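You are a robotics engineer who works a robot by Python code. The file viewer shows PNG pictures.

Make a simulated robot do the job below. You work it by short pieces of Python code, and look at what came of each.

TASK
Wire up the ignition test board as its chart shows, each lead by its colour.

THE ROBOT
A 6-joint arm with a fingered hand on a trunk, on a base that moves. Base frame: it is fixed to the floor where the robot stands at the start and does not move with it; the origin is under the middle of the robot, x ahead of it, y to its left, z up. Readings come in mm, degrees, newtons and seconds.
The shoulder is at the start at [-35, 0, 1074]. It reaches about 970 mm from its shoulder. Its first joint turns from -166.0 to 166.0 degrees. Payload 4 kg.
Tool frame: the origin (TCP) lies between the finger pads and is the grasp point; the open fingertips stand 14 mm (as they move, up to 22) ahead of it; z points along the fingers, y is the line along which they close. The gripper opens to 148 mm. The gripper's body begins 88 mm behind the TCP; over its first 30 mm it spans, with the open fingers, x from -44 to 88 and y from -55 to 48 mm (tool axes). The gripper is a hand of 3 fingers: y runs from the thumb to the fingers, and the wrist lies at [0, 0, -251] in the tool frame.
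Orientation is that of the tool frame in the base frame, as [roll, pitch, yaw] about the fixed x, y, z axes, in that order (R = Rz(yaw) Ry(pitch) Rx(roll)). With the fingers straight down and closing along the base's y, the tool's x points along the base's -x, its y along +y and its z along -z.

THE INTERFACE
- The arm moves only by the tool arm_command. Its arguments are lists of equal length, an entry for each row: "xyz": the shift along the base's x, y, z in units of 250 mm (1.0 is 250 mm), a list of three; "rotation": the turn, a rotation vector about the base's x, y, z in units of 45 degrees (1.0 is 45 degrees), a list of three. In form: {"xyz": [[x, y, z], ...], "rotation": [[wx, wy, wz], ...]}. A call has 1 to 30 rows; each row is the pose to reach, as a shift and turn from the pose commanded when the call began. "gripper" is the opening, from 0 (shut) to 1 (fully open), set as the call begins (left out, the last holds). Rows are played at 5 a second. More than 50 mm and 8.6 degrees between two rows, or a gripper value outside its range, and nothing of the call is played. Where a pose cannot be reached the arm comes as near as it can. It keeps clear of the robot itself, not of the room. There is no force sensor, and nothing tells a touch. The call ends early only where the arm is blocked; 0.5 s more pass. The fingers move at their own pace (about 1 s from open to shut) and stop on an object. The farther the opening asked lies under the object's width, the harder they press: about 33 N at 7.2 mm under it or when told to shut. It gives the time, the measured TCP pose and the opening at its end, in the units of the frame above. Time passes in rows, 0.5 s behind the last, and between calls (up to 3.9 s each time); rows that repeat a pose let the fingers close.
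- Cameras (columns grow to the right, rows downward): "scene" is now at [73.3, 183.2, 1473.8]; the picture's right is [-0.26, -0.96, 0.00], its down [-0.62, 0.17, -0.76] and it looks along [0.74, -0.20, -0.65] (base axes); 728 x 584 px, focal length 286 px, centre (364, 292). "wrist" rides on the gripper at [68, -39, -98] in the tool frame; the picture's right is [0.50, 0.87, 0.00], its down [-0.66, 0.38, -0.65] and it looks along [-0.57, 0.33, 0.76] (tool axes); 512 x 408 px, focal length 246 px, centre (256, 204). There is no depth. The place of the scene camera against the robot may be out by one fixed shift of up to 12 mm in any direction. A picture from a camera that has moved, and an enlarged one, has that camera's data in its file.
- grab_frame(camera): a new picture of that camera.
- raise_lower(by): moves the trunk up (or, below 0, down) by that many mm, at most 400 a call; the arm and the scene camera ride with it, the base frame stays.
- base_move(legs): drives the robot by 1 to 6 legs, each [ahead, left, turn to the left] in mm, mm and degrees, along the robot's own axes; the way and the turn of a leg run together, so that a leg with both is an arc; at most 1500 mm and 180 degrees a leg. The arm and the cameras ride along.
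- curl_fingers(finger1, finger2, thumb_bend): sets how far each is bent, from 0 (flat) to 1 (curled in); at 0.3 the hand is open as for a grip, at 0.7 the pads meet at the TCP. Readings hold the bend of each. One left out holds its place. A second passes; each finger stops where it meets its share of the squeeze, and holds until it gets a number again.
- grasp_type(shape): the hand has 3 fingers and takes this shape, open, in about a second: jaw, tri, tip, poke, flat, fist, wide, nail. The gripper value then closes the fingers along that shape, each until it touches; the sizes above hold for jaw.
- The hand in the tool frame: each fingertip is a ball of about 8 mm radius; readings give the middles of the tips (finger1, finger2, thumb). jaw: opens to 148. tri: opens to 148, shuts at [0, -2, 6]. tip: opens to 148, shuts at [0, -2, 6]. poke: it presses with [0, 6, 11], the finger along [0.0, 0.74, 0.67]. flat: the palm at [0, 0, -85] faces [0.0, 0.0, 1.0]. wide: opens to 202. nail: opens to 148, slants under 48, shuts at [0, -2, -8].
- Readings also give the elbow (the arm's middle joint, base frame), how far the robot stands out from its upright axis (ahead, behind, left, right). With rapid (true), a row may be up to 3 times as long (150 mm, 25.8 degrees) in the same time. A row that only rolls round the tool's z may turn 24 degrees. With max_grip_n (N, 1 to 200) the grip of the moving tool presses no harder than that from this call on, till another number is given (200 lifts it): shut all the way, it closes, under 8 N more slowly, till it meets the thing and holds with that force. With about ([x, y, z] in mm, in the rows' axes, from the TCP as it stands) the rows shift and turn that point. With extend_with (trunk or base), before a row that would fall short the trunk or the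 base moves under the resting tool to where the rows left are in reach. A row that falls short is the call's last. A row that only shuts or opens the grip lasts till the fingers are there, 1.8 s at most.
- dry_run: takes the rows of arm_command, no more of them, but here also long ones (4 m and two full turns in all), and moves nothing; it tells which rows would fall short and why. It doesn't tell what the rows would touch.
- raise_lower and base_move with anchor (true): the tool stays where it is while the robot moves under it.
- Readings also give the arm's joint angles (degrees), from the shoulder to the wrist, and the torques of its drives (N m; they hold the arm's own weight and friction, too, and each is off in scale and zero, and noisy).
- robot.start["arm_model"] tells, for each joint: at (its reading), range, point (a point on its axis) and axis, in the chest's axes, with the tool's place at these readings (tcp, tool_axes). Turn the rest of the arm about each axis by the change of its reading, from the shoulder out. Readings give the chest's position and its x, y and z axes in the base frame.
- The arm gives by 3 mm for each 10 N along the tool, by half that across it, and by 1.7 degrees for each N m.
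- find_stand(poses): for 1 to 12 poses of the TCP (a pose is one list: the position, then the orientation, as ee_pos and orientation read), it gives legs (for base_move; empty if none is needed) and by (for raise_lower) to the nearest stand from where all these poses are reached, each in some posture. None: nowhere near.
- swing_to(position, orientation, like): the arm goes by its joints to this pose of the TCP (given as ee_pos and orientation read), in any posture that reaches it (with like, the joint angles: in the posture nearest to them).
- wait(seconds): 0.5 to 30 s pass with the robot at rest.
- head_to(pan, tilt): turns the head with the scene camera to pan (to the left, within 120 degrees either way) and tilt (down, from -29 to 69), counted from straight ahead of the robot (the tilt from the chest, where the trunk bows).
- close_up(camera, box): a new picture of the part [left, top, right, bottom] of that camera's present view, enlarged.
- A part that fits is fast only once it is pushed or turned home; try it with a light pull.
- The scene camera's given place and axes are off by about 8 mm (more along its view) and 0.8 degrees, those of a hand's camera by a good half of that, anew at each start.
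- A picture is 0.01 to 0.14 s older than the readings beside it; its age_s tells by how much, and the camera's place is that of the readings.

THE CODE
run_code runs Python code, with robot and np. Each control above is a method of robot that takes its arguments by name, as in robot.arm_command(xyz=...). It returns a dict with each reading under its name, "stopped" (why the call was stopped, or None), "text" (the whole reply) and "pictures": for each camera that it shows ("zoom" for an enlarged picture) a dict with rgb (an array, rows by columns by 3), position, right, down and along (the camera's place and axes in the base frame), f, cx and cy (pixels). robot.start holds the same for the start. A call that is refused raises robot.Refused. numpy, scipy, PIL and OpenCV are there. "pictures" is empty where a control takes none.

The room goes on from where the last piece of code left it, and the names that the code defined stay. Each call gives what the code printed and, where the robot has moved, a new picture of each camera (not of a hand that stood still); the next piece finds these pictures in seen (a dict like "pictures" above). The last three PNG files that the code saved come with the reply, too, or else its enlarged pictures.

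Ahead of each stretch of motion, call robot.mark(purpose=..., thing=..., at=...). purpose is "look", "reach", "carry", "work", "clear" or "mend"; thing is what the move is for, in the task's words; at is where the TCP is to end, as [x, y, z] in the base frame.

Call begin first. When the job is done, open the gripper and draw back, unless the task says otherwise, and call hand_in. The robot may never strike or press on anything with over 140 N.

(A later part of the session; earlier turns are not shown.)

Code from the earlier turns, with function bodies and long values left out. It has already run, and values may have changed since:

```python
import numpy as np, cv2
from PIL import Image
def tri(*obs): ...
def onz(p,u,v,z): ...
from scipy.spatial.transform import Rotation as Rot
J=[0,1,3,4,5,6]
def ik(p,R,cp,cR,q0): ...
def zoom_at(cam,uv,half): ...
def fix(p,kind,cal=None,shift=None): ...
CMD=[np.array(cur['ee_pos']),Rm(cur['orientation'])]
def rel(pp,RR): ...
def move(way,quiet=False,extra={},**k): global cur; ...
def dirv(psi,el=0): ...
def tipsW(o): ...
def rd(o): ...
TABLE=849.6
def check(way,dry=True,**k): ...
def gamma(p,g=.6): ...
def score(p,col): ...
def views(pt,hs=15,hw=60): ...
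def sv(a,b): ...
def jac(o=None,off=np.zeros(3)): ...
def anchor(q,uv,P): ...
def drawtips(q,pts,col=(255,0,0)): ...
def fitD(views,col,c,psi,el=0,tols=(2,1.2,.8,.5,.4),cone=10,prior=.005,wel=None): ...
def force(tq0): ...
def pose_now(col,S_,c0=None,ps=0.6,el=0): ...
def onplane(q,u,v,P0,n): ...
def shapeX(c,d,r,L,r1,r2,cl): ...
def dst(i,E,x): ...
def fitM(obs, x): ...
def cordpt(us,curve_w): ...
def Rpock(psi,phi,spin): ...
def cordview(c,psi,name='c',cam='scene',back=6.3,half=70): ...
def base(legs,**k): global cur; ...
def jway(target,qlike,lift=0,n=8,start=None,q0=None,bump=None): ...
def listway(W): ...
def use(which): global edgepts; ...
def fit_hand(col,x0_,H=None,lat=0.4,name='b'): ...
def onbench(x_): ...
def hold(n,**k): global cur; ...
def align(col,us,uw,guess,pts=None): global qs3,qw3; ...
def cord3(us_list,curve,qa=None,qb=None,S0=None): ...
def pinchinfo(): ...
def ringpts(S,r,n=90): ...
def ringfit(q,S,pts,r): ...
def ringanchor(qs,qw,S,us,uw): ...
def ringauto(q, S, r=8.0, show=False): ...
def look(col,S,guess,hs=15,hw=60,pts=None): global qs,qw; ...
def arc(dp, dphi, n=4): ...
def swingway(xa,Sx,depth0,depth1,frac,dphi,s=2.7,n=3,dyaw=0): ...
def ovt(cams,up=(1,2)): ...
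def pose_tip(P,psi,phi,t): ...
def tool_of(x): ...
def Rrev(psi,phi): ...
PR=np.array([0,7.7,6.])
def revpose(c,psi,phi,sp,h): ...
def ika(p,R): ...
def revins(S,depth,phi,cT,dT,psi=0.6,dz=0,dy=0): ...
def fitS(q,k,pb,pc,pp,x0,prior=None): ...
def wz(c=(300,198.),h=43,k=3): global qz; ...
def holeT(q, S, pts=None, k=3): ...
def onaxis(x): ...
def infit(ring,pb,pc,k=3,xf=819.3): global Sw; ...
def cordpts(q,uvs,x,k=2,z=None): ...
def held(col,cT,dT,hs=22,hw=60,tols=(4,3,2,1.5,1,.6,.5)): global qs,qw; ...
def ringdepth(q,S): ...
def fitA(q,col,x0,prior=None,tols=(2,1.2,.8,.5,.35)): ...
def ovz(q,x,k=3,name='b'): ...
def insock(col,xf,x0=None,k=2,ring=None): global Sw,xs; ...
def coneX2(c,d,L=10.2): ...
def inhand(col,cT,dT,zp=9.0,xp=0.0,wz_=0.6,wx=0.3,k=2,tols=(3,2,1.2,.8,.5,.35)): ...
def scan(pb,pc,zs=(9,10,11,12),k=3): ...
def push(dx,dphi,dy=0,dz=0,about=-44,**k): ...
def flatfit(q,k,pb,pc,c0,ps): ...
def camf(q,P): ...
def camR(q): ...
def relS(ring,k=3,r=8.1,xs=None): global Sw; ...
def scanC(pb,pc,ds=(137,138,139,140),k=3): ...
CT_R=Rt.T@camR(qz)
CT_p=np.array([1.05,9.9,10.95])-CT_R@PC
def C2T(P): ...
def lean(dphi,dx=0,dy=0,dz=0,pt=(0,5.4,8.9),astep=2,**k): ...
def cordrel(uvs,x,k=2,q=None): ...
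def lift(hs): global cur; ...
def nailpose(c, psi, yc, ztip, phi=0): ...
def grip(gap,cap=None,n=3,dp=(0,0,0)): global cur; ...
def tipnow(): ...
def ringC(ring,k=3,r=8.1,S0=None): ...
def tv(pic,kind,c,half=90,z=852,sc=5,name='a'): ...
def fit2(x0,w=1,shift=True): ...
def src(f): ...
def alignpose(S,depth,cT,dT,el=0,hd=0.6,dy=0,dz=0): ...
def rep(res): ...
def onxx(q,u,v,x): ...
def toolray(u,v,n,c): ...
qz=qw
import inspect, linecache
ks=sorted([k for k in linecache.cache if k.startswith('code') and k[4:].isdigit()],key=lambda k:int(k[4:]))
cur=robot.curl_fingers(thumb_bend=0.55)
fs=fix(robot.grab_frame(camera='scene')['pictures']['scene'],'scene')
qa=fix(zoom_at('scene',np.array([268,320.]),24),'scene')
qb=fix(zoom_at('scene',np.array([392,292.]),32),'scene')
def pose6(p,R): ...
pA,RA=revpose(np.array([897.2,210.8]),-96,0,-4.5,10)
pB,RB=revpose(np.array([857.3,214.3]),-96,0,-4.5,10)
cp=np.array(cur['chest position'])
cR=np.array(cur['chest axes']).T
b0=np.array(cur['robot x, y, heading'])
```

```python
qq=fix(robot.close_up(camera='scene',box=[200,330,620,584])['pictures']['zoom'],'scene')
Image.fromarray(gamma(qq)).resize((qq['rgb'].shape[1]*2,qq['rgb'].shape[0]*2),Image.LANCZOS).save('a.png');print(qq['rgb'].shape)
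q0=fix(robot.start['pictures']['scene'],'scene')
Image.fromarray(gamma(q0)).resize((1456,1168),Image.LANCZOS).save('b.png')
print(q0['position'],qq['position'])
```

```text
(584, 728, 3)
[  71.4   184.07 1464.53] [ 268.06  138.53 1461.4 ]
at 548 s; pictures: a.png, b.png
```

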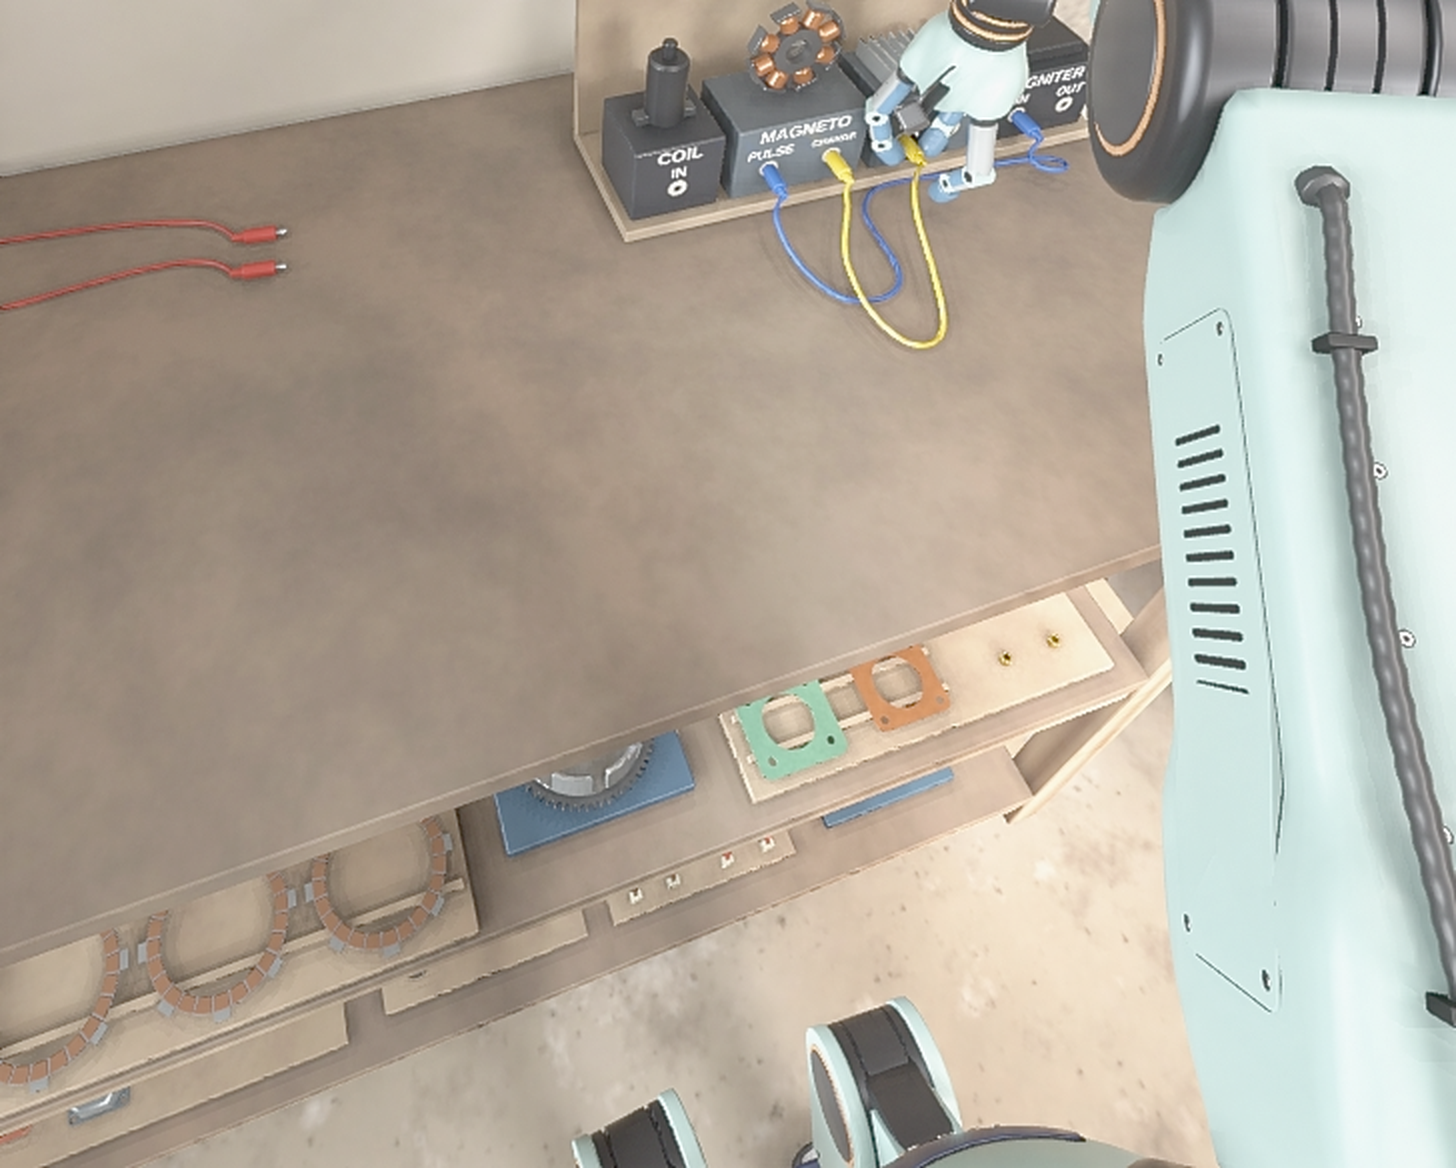

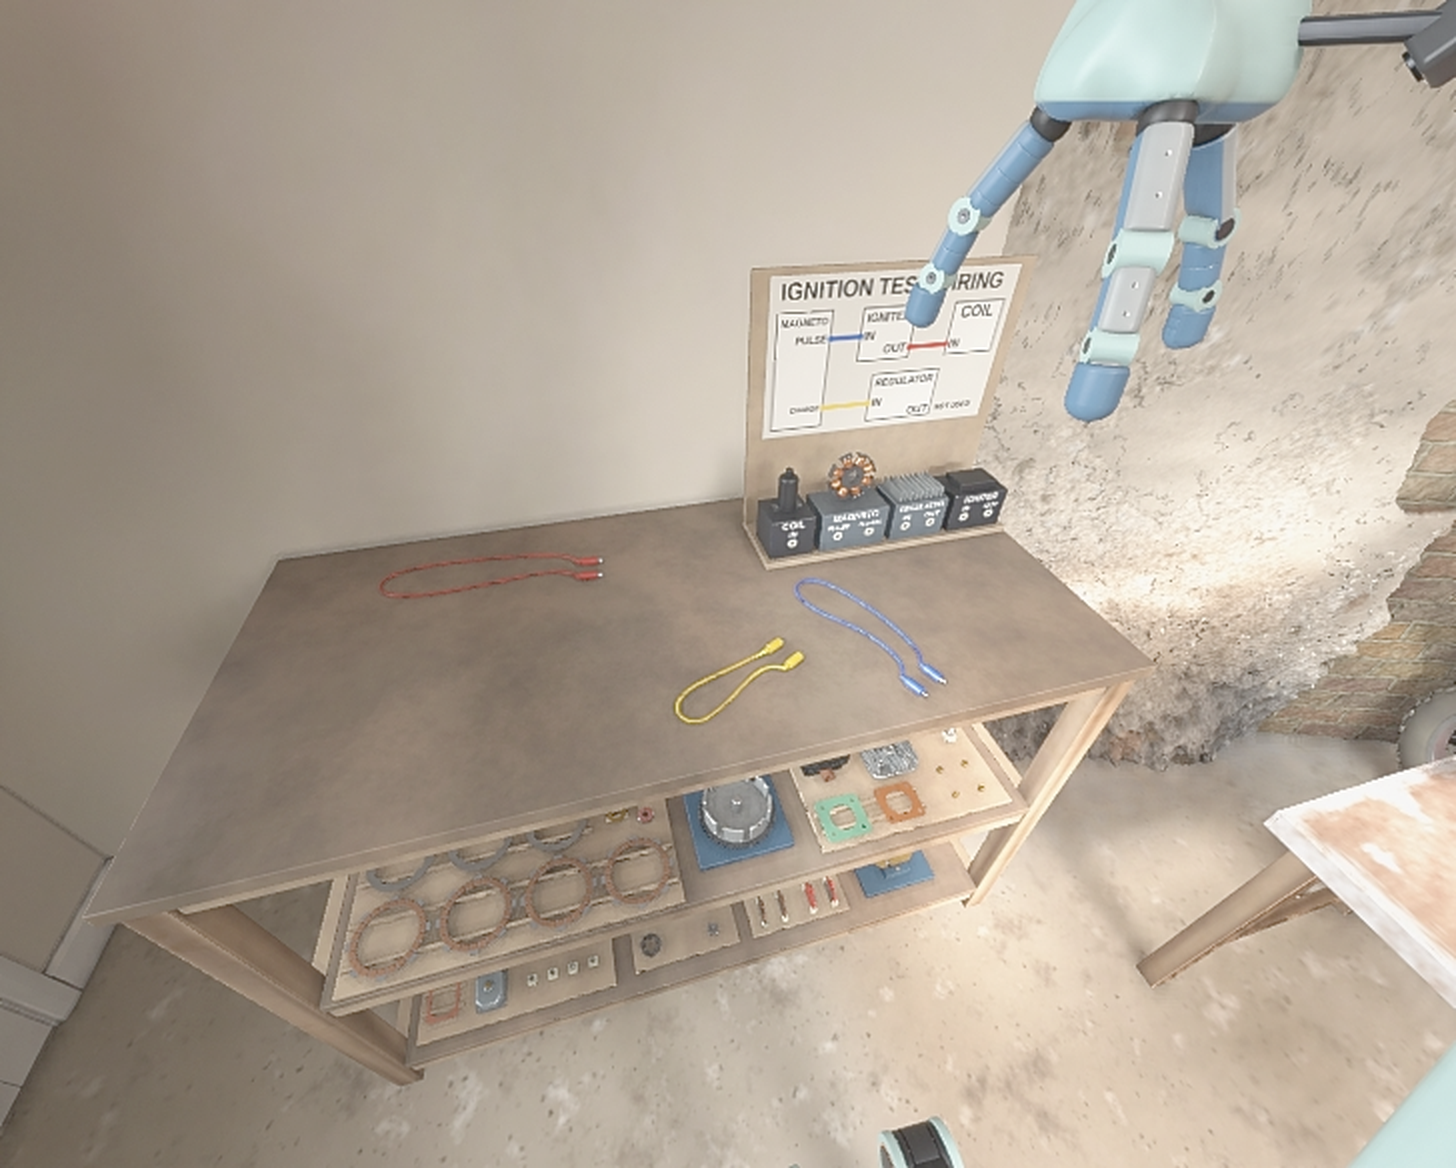

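```python
for z in (0,200,400,600): print(z,onz(qq,900/2,998/2,z).round(0),onz(qq,665/2,1090/2,z).round(0))
print('leg foot',onz(qq,1012/2,822/2,0).round(0),onz(q0,968/2,905/2,0).round(0),'left leg',onz(q0,405/2,1084/2,0).round(0),onz(q0,422/2,1078/2,0).round(0))
print('shelf corner',tri((qq,1147/2,680/2),(q0,1026/2,808/2)),'low shelf corner',tri((qq,1030/2,795/2),(q0,975/2,885/2)))
print('blue plate corner',tri((qq,510/2,855/2),(q0,700/2,867/2)),'tray corner',tri((qq,478/2,938/2),(q0,683/2,905/2)))
print('table leg',onz(q0,1145/2,980/2,0).round(0),[onz(q0,1268/2,820/2,z).round(0) for z in (700,760,850)])
```

```text
0 [ 353. -297.    0.] [360. -13.   0.]
200 [ 341. -237.  200.] [347.   8. 200.]
400 [ 330. -178.  400.] [335.  28. 400.]
600 [ 318. -118.  600.] [322.  49. 600.]
leg foot [ 463. -524.    0.] [ 467. -530.    0.] left leg [452. 719.   0.] [453. 688.   0.]
shelf corner (array([ 462.8 , -503.89,  468.76]), [2.0, 2.0]) low shelf corner (array([ 461.12, -497.45,  142.91]), [1.0, 1.0])
blue plate corner (array([498.39, 109.73, 490.15]), [1.1, 1.1]) tray corner (array([458.5 , 147.57, 460.89]), [1.2, 1.2])
table leg [ 233. -821.    0.] [array([ 271., -664.,  700.]), array([ 256., -597.,  760.]), array([ 232., -497.,  850.])]
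at 548 s; pictures: none, as the robot has not moved
```

```python
robot.mark(purpose='clear',thing='yellow plug in REGULATOR IN',at=[783.,-346.,943.])
o=move([(CMD[0]+[-2,0,18],CMD[1]),(CMD[0]+[-10,0,46],CMD[1])],step=14,quiet=True)
w=[(np.array([752,-305,975.]),Rrev(-15,5)),(np.array([752,-170,980.]),Rrev(-58,2)),(np.array([800,-35,945.]),Rrev(-95,0))]
check(w,step=38,astep=8)
robot.mark(purpose='reach',thing='red lead, first plug',at=[858.,225.,875.])
o=move(w,step=38,astep=8,extra={'gripper':46/148,'max_grip_n':20})
o=base([[-1,250,0]])
```

```text
14 rows; first 14 : every row is in reach
q min [ -0.  29.  63.  -0.  61. -29.   0.] max [29. 40. 77.  9. 66. 96.  0.] end [-0. 38. 66. -0. 66. 96.  0.] maxstep 10.44163381202813
t 553.0 pos [799.6, -33.9, 943.9] err [-0.4  1.1 -1.1] aerr [ 0.02  0.2  -0.2 ] 
 q [-0.4, 37.9, 0.0, 65.9, -0.1, 66.8, 95.9] tips [[26.1, 15.2, -7.9], [-26.0, 15.0, -8.6], [-0.1, -31.0, -8.3]] [0.62, 0.62, 0.49] base [200.5, -43.6, 0.4] chest [137.2, -42.0, 1078.8]
stopped None base [200.5 203.2   0.4] ee [797.8, 208.7, 946.1] err [-2.2 -3.1  1.1] aerr [ 0.11  0.09 -0.1 ] [-0.3, 37.8, 0.0, 66.0, 0.0, 66.7, 95.7] [133.7, 202.5, 1079.6]
at 556 s; pictures: scene, wrist
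```

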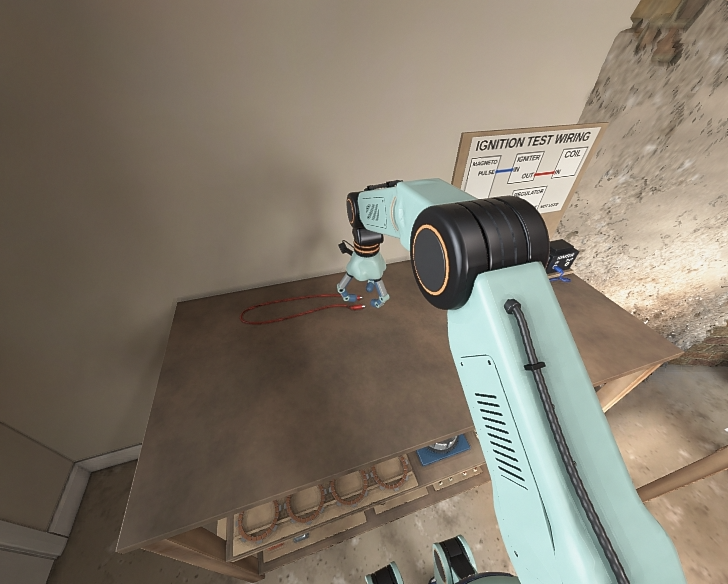

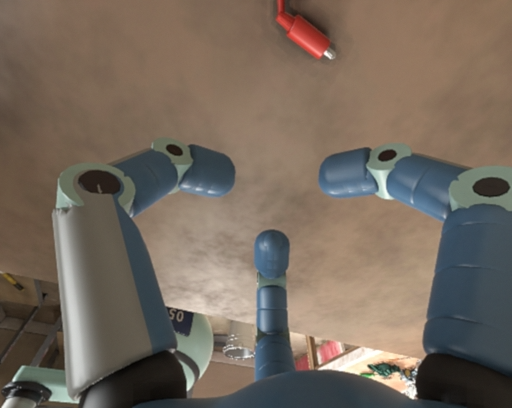

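```python
cur=robot.curl_fingers(finger1=0.638,finger2=0.638);rd(cur);print(cur['ee_pos'],CMD[0])
qs,qw=views(np.array([860,218,856.]),hs=24,hw=48);sv(qs,qw)
print(PR)
```

```text
557.1 [0.7, 0.7, 0.49] [[12.5, 7.6, -0.6], [-12.4, 7.4, -1.9], [-0.1, -31.0, -8.3]]
[797.3, 210.3, 945.6] [800.  211.8 945. ]
[0.  7.7 6. ]
at 557 s; pictures: scene, wrist, a.png, b.png
```

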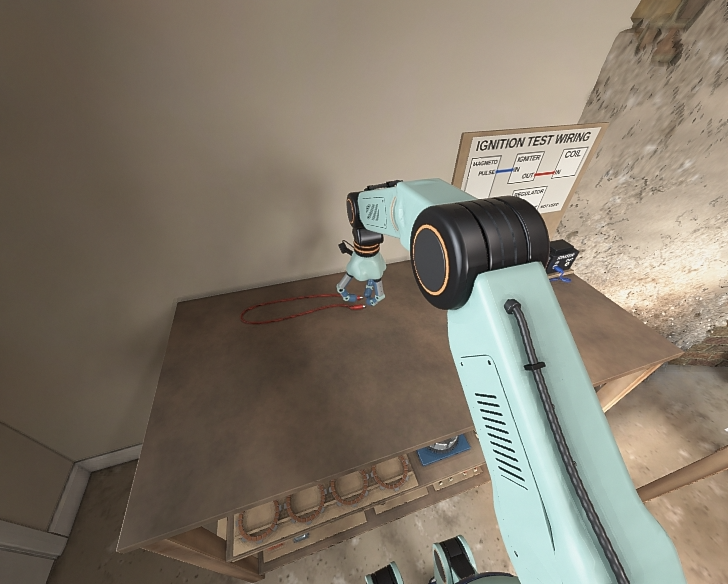

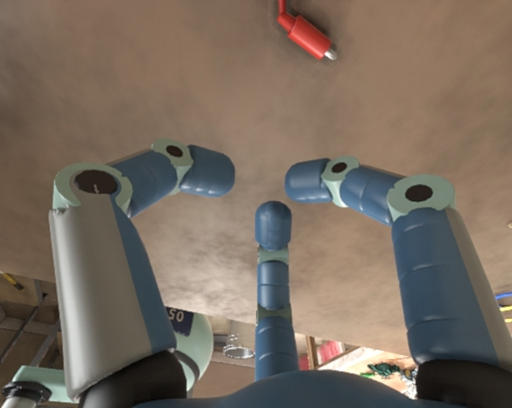

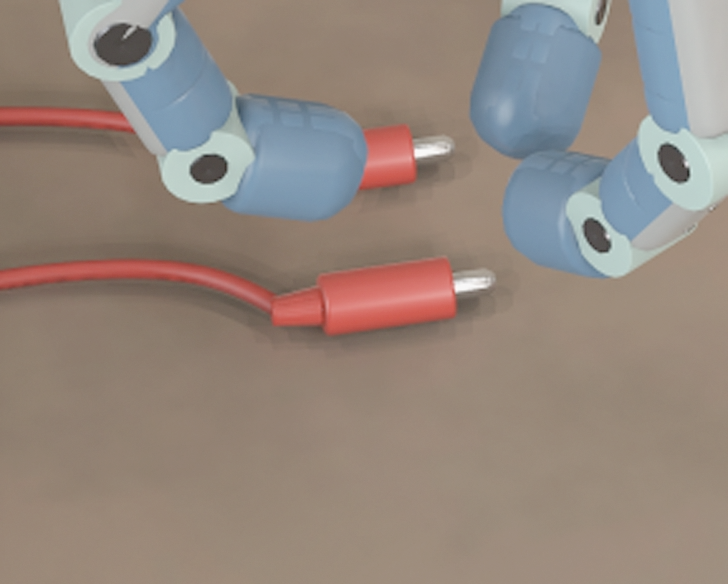

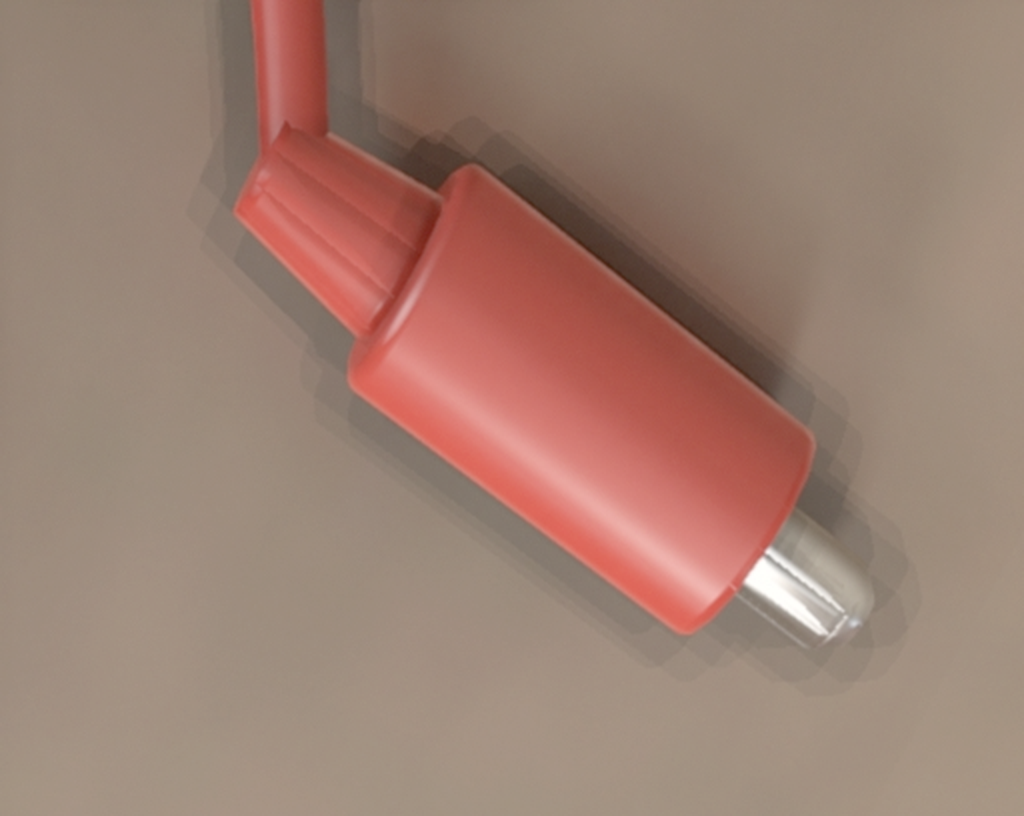

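```python
pb=[(445,190),(460,170),(475,164),(550,221),(650,299),(750,378),(808,428),(815,445),(806,480),(720,603),(700,627),(682,633),(600,574),(500,499),(400,423),(353,386),(349,370),(356,345)]
pc=[(335,138),(380,163),(430,190),(260,158),(238,200),(240,218),(290,266),(345,320)]
x,fu=fitS(qw,2,pb,pc,[],np.array([857,214,856,-95,0.]));print('free',x,np.sqrt((fu**2).mean()).round(2))
xr=flatfit(qw,2,pb,pc,np.array([857,214.]),-95)
a=onz(qs,273,312,TABLE+6.1);b=onz(qs,496,279,TABLE+6.1);d=b-a;print('scene',(a+d*23.2/45.4).round(1),np.degrees(np.arctan2(d[1],d[0])).round(1),np.linalg.norm(d).round(1))
for u,v in [(293,100),(290,5)]: print(onz(qw,u/2,v/2,TABLE+4))
```

```text
free [859.42 212.88 857.05 -94.84  11.7 ] 0.1
[859.4  212.68 856.03 -94.97  -0.67] 0.14
plug in tool [61.97 -7.79 89.36] [0.   1.   0.01] tip above bench 6.158642455134441
scene [858.1 213.9 855.7] -94.5 45.3
[864.59 235.32 853.6 ]
[868.18 237.54 853.6 ]
at 557 s; pictures: none, as the robot has not moved
```

```python
rB=np.array([859.0,213.2,856.,-95,0])
p,R=revpose(rB,-95,0,-4.5,19)
p=p+[1.5,0.7,0]
robot.mark(purpose='reach',thing='red lead, first plug',at=[float(a) for a in p-[0,0,9]])
o=move([(p+[-14,0,30],R),(p,R)],step=14);rd(cur);print(tipsW(cur)-[0,0,TABLE])
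tq0=np.array(cur['joint torques'])
wz((288,182),54,3)
```

```text
t 559.2 pos [859.6, 223.5, 875.3] err [-1.96 -2.55  0.7 ] aerr [0.02 0.2  0.  ] 
 q [-1.5, 55.5, 0.0, 42.8, -0.2, 72.2, 96.8] tips [[18.3, 12.0, 6.4], [-18.4, 10.0, 6.2], [-0.1, -31.0, -8.3]] [0.63, 0.63, 0.43] base [200.5, 203.5, 0.4] chest [133.9, 202.5, 1079.2]
559.2 [0.63, 0.63, 0.43] [[18.3, 12.0, 6.4], [-18.4, 10.0, 6.2], [-0.1, -31.0, -8.3]]
[[876.76 209.95  19.24]
 [840.38 215.14  19.56]
 [862.23 254.39  34.  ]]
at 559 s; pictures: scene, wrist, b.png
```

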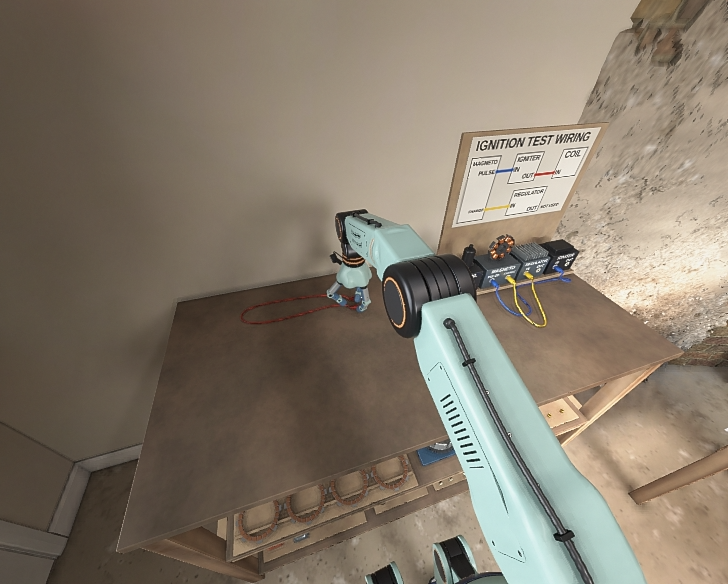

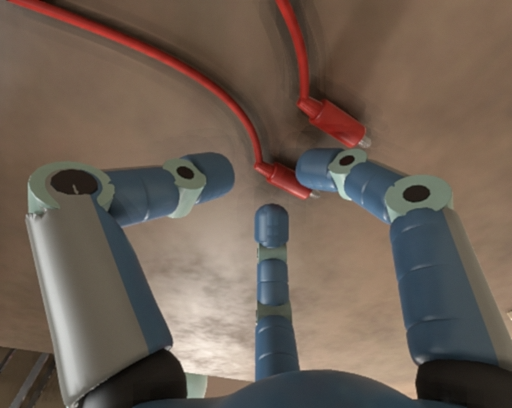

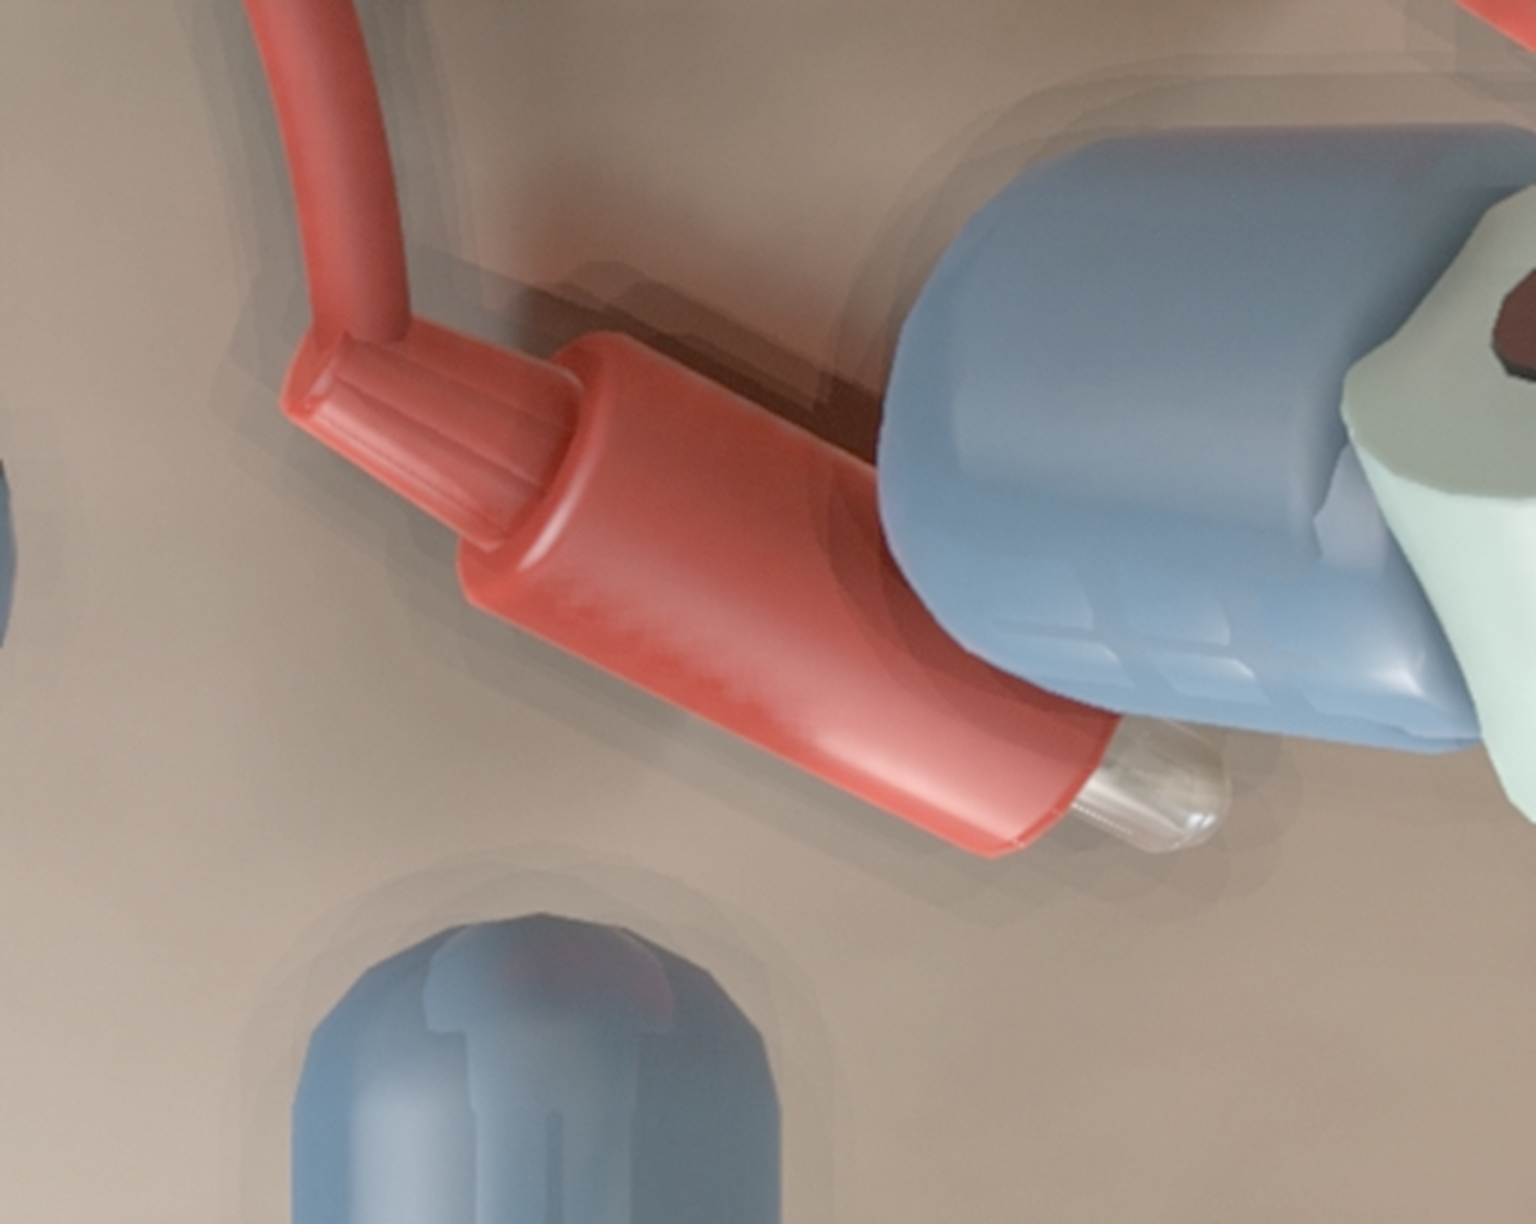

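```python
pb=[(553,358),(580,337),(615,331),(700,377),(790,423),(865,463),(459,545),(459,580),(472,603),(560,648),(700,717),(850,791),(960,845),(995,857),(1025,845),(1060,815),(1095,765),(1115,722)]
pc=[(420,318),(480,338),(540,358),(308,330),(289,365),(282,400),(295,420),(370,473),(450,527)]
x0=rB.copy();Sw=np.zeros(3);res=scanC(pb,pc,ds=(143,144,145,146));rep(res)
xr=flatfit(qz,3,pb,pc,rB,-95)
print(CMD[0],cur['ee_pos'])
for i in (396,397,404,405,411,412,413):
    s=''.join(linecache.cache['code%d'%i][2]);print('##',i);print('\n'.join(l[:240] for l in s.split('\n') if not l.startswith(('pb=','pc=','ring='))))
```

```text
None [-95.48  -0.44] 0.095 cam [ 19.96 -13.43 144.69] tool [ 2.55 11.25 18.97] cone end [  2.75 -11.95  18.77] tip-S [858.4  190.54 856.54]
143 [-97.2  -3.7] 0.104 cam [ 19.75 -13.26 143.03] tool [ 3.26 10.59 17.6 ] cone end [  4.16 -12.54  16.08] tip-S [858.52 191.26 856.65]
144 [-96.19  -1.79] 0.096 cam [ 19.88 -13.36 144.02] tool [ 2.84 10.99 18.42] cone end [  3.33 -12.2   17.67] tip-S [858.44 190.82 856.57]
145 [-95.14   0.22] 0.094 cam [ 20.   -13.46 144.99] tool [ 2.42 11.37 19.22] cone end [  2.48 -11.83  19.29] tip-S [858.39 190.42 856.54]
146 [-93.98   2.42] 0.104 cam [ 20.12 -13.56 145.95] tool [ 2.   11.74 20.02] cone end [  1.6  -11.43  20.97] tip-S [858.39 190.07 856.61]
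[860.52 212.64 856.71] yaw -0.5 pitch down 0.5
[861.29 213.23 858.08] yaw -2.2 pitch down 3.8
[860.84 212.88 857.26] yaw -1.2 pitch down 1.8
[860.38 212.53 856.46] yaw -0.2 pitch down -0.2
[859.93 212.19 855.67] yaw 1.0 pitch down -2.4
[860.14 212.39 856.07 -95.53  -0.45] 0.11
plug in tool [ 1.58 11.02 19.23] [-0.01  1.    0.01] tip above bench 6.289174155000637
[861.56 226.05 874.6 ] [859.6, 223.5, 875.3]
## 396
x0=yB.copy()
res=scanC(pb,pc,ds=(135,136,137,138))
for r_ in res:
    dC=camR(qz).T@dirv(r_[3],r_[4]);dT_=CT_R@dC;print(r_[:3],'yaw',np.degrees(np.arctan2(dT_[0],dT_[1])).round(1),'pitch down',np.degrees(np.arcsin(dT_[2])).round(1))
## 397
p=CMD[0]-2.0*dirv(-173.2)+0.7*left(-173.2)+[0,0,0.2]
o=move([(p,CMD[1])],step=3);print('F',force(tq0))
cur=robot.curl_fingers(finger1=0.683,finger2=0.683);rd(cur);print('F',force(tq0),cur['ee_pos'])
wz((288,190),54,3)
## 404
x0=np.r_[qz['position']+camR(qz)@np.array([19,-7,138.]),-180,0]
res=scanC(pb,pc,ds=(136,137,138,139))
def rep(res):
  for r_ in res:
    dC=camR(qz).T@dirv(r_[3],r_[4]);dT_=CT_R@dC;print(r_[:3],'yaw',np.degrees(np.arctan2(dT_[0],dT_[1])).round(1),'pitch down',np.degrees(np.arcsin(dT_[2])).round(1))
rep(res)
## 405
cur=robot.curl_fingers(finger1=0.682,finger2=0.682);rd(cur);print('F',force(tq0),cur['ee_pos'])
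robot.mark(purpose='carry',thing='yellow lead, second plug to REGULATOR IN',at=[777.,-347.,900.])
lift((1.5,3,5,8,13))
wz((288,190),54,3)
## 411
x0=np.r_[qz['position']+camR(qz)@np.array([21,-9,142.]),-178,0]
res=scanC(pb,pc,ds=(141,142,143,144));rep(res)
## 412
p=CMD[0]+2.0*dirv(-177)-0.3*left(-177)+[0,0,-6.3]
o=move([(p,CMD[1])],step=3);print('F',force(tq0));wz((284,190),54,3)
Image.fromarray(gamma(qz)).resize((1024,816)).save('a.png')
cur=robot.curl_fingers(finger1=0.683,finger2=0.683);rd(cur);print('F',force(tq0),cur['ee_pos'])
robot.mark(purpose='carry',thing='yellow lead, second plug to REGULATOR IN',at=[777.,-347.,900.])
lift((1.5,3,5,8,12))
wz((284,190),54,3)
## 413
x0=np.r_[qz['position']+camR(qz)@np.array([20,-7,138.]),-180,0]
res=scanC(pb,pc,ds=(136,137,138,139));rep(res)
at 559 s; pictures: none, as the robot has not moved
```

```python
p=CMD[0]+CMD[1]@np.array([0.5,-0.7,0])+[0,0,-9.5]
o=move([(p,CMD[1])],step=3.2,extra={'max_grip_n':8});print('F',force(tq0),tipsW(cur)[:,2]-TABLE)
cur=robot.curl_fingers(finger1=0.683,finger2=0.683);rd(cur);print('F',force(tq0),cur['ee_pos'])
robot.mark(purpose='carry',thing='red lead, first plug to COIL IN',at=[783.,-131.,866.])
lift((1,2.5,4,6.5,9))
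wz((288,190),54,3)
```

```text
t 560.2 pos [859.2, 224.3, 866.9] err [-2.92 -2.41  1.8 ] aerr [0.03 0.3  0.  ] 
 q [-1.5, 56.0, 0.0, 43.5, -0.2, 71.1, 96.9] tips [[18.3, 12.0, 6.4], [-18.4, 10.0, 6.2], [-0.1, -31.0, -8.3]] [0.63, 0.63, 0.43] base [200.5, 203.5, 0.4] chest [134.0, 202.5, 1079.2]
F [ 0.1 -0.1 -0.2] [10.8 11.2 25.6]
561.5 [0.66, 0.66, 0.43] [[12.3, 6.9, 7.0], [-12.3, 7.5, 6.5], [-0.1, -31.0, -8.3]]
F [-0.2  0.7 -0.5] [859.2, 224.1, 867.3]
562.8 [0.67, 0.67, 0.43] [[11.6, 6.0, 7.0], [-11.0, 6.7, 6.1], [-0.1, -31.0, -8.3]]
[859.8, 224.2, 875.4] F [-0.3  0.2  0.2]
[[870.81 217.21  18.76]
 [848.24 218.49  19.74]
 [862.43 255.09  34.1 ]]
at 563 s; pictures: scene, wrist, b.png
```

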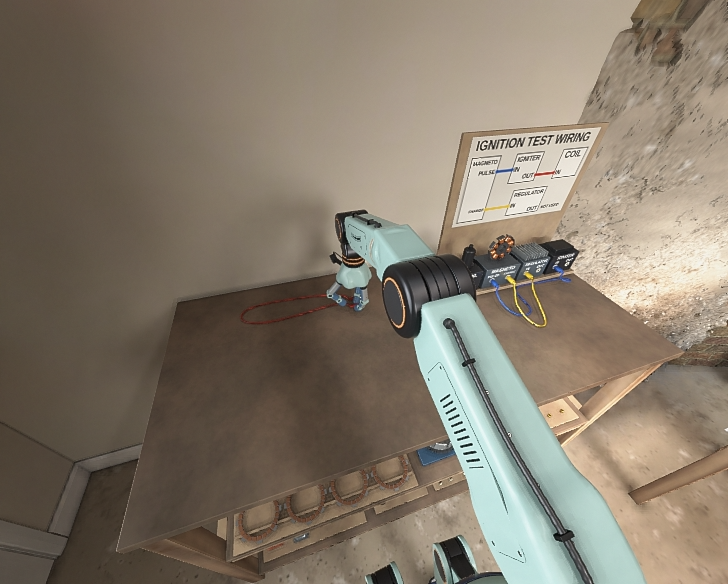

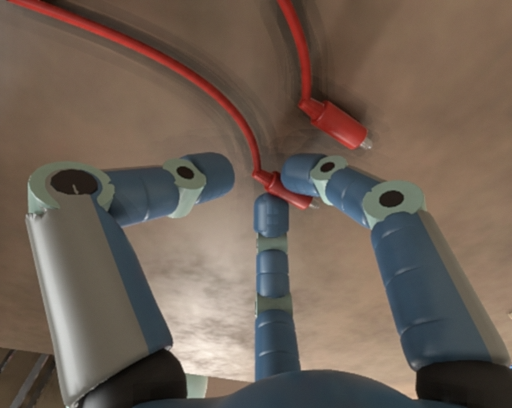

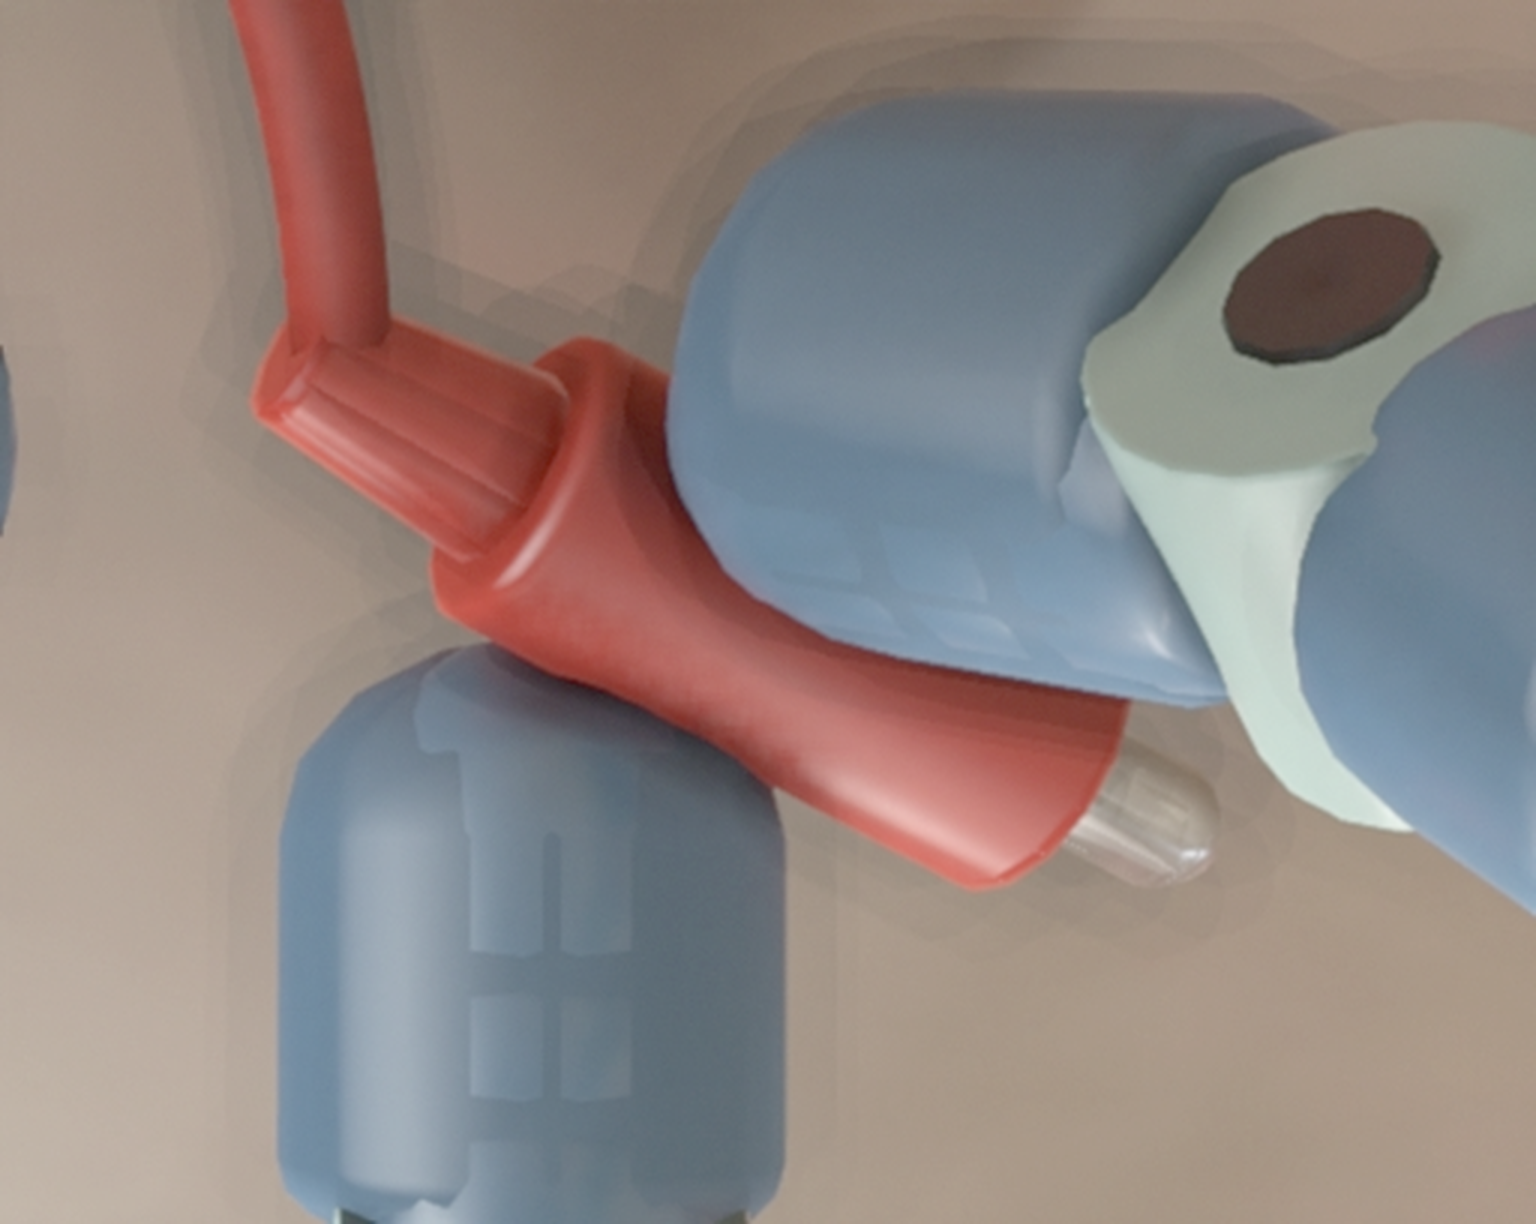

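```python
pb=[(534,365),(555,345),(588,337),(625,351),(660,371),(432,552),(431,585),(443,612),(480,634),(790,795),(880,843),(950,881),(980,890),(1010,880),(1050,850),(1090,795),(1115,745),(1128,708)]
pc=[(400,319),(460,342),(520,366),(283,325),(260,360),(251,400),(262,418),(340,473),(420,532)]
x0=rB+[0,0,8,0,0];res=scanC(pb,pc,ds=(137,138,139,140));rep(res)
```

```text
None [-96.05   2.29] 0.088 cam [ 18.69  -7.66 139.83] tool [ 0.87 10.8  11.53] cone end [  1.32 -12.37  12.46] tip-S [856.98 192.83 863.92]
137 [-98.92  -3.11] 0.121 cam [ 18.38  -7.49 137.07] tool [2.16 9.7  9.31] cone end [  3.76 -13.41   8.06] tip-S [857.26 193.98 864.04]
138 [-98.05  -1.45] 0.103 cam [ 18.49  -7.54 138.05] tool [ 1.7  10.09 10.09] cone end [  2.96 -13.07   9.51] tip-S [857.1  193.55 863.9 ]
139 [-97.03   0.47] 0.091 cam [ 18.6   -7.6  139.02] tool [ 1.25 10.48 10.88] cone end [  2.09 -12.7   11.07] tip-S [857.01 193.14 863.86]
140 [-95.83   2.69] 0.087 cam [ 18.71  -7.67 139.99] tool [ 0.8  10.87 11.66] cone end [  1.15 -12.3   12.75] tip-S [856.99 192.77 863.94]
[859.32 214.89 863.03] yaw -1.1 pitch down -2.3
[860.7  215.88 865.25] yaw -4.0 pitch down 3.1
[860.21 215.53 864.46] yaw -3.1 pitch down 1.4
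[859.72 215.17 863.68] yaw -2.1 pitch down -0.5
[859.24 214.83 862.9 ] yaw -0.9 pitch down -2.7
at 563 s; pictures: none, as the robot has not moved
```

```python
r_=res[3]*.5+res[4]*.5;PC=camf(qz,r_[:3]);DC=camR(qz).T@dirv(r_[3],r_[4]);cT=CT_p+CT_R@PC;dT=CT_R@DC
offc=r_[:3]-(CMD[0]+CMD[1]@cT);print('cam-CMD',offc,cT,dT)
def pat(c,psi,phi): R=Rrev(psi,phi);return np.array(c,float)-offc-R@cT,R
w=[pat([838,170,863.5],-97,0),pat([790,40,863.5],-85,0),pat([752,-70,864],-45,2),pat([758,-124,865],-10,6),pat([778,-131,866.5],1.5,12)]
check(w,step=22,astep=5)
o=move(w,step=22,astep=5);print(tipsW(cur)-[0,0,TABLE])
tq0=np.array(cur['joint torques'])
wz((305,196),68,3)
```

```text
cam-CMD [-2.73 -0.98  0.46] [ 1.02 10.68 11.27] [-0.03  1.   -0.03]
28 rows; first 28 : every row is in reach
q min [ -1.  43.  44.  -0.  51. -41.   0.] max [32. 55. 71. 15. 71. 97.  0.] end [ 32.  46.  65.  15.  51. -41.   0.] maxstep 6.518626289836007
t 568.9 pos [765.1, -133.5, 875.1] err [-2.87 -2.12  0.26] aerr [-0.21  0.19 -0.  ] 
 q [32.5, 46.3, 0.0, 65.5, 14.8, 50.8, -41.4] tips [[10.1, 6.1, 5.2], [-11.3, 7.2, 6.9], [-0.1, -31.0, -8.3]] [0.68, 0.67, 0.43] base [200.5, 203.5, 0.4] chest [134.1, 202.5, 1079.2]
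[[ 771.87 -123.23   21.62]
 [ 773.85 -144.59   20.26]
 [ 733.07 -134.43   27.29]]
at 569 s; pictures: scene, wrist, b.png
```

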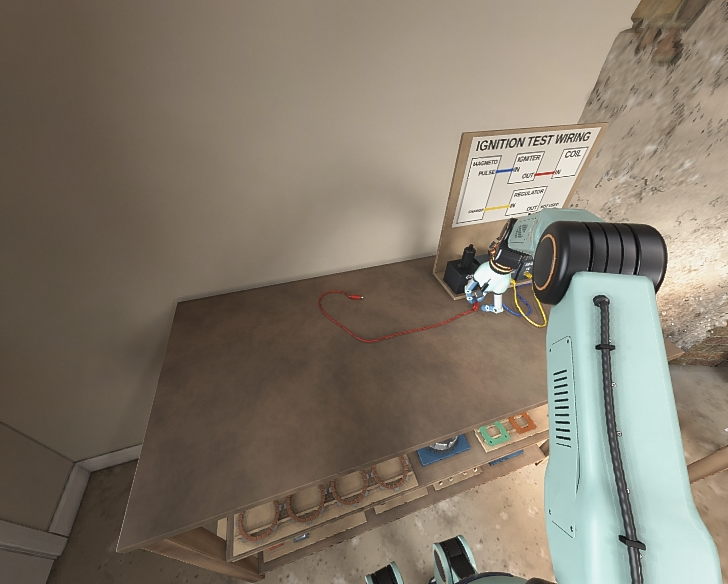

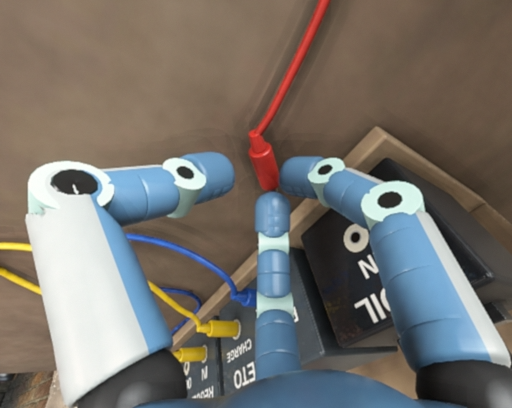

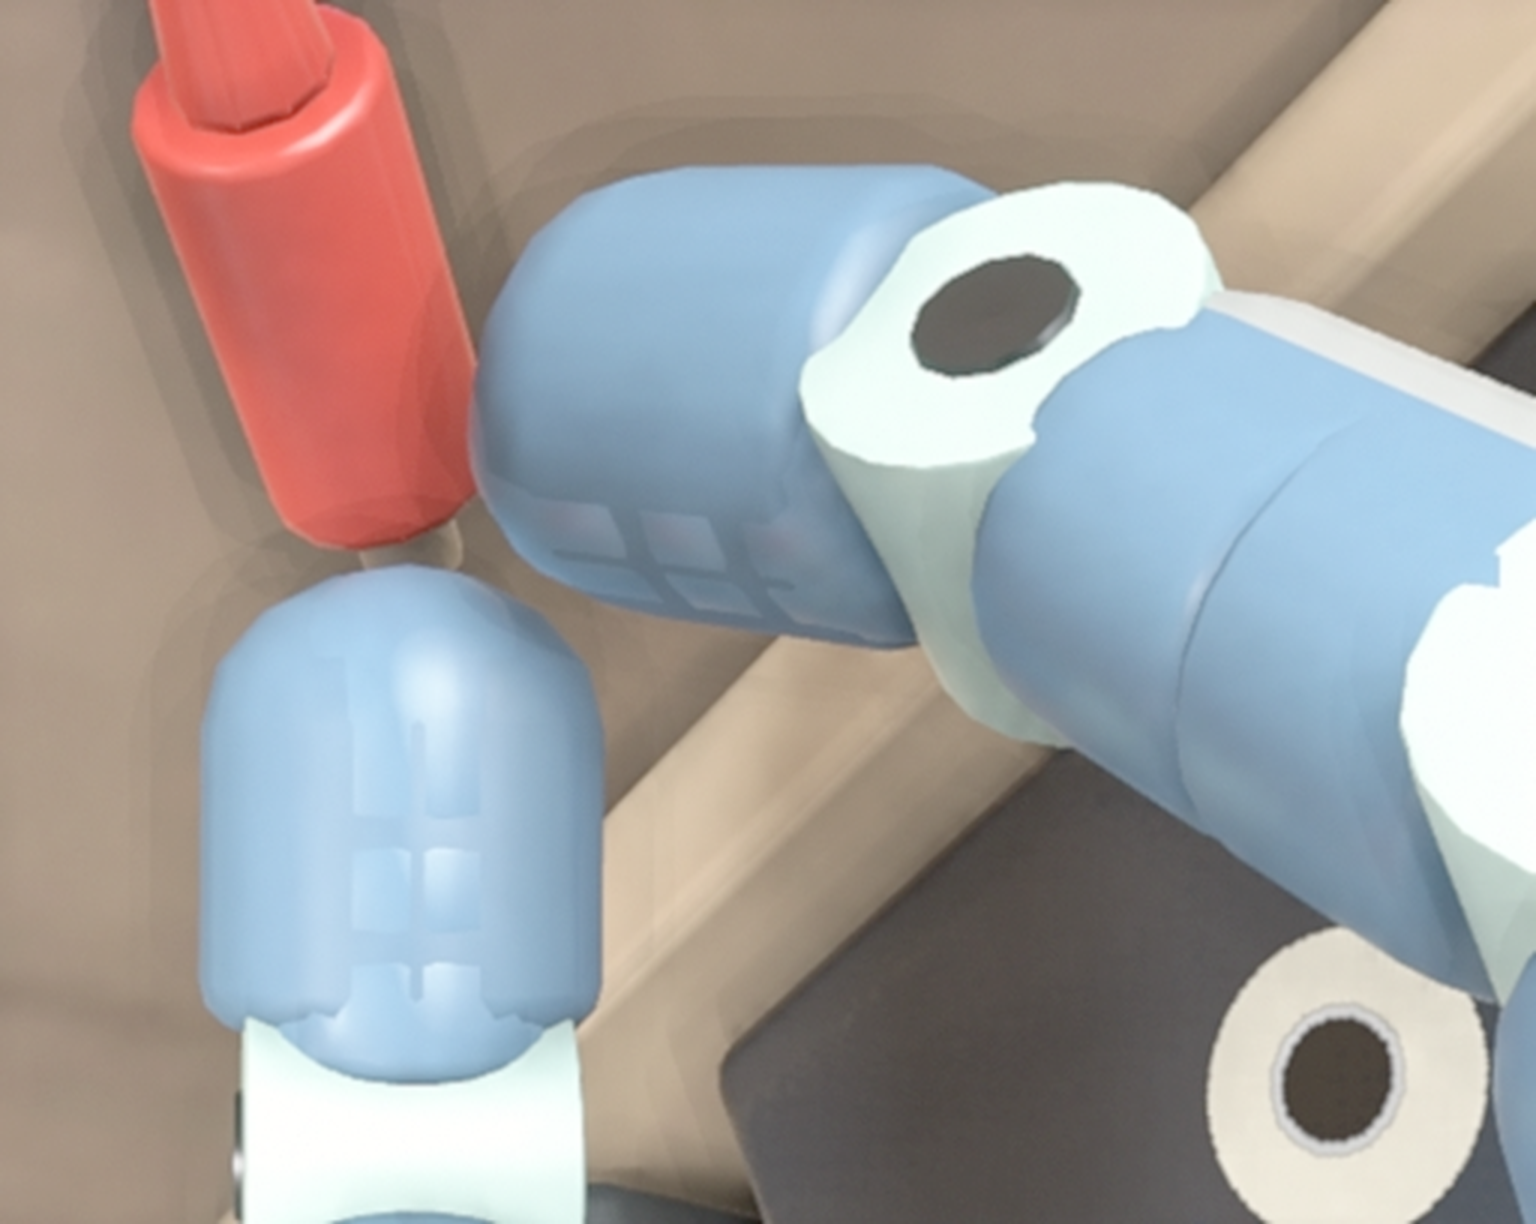

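```python
ring=[(1335,927),(1280,945),(1235,990),(1210,1055),(1210,1130),(1235,1195),(1470,1010),(1487,1080),(1475,1155),(1445,1210)]
Sf,S1=ringC(ring,S0=np.array([818.4,-131.5,892.]));Scoil=Sf.copy()
print('ledge foot',[onz(qz,u/3,v/3,TABLE).round(1).tolist() for u,v in [(610,815),(775,640),(1200,203),(1385,5)]])
print('module foot',[onz(qz,u/3,v/3,TABLE+12).round(1).tolist() for u,v in [(730,1060),(900,900),(1065,755)]])
wz((262,160),54,3)
qs,_=views(np.array([772,-130,858.]),hs=22);Image.fromarray(gamma(qs)).save('a.png')
```

```text
ring free [ 814.11 -128.24  894.6 ] 1.37 cam [ 55.33  18.92 136.83] | on old depth [ 818.78 -130.49  891.79] cam [ 57.55  19.57 142.26]
ledge foot [[810.0, -162.4, 849.6], [809.6, -144.9, 849.6], [809.5, -108.1, 849.6], [809.0, -94.4, 849.6]]
module foot [[822.1, -169.6, 861.6], [821.7, -152.1, 861.6], [822.0, -137.5, 861.6]]
at 569 s; pictures: b.png, a.png
```

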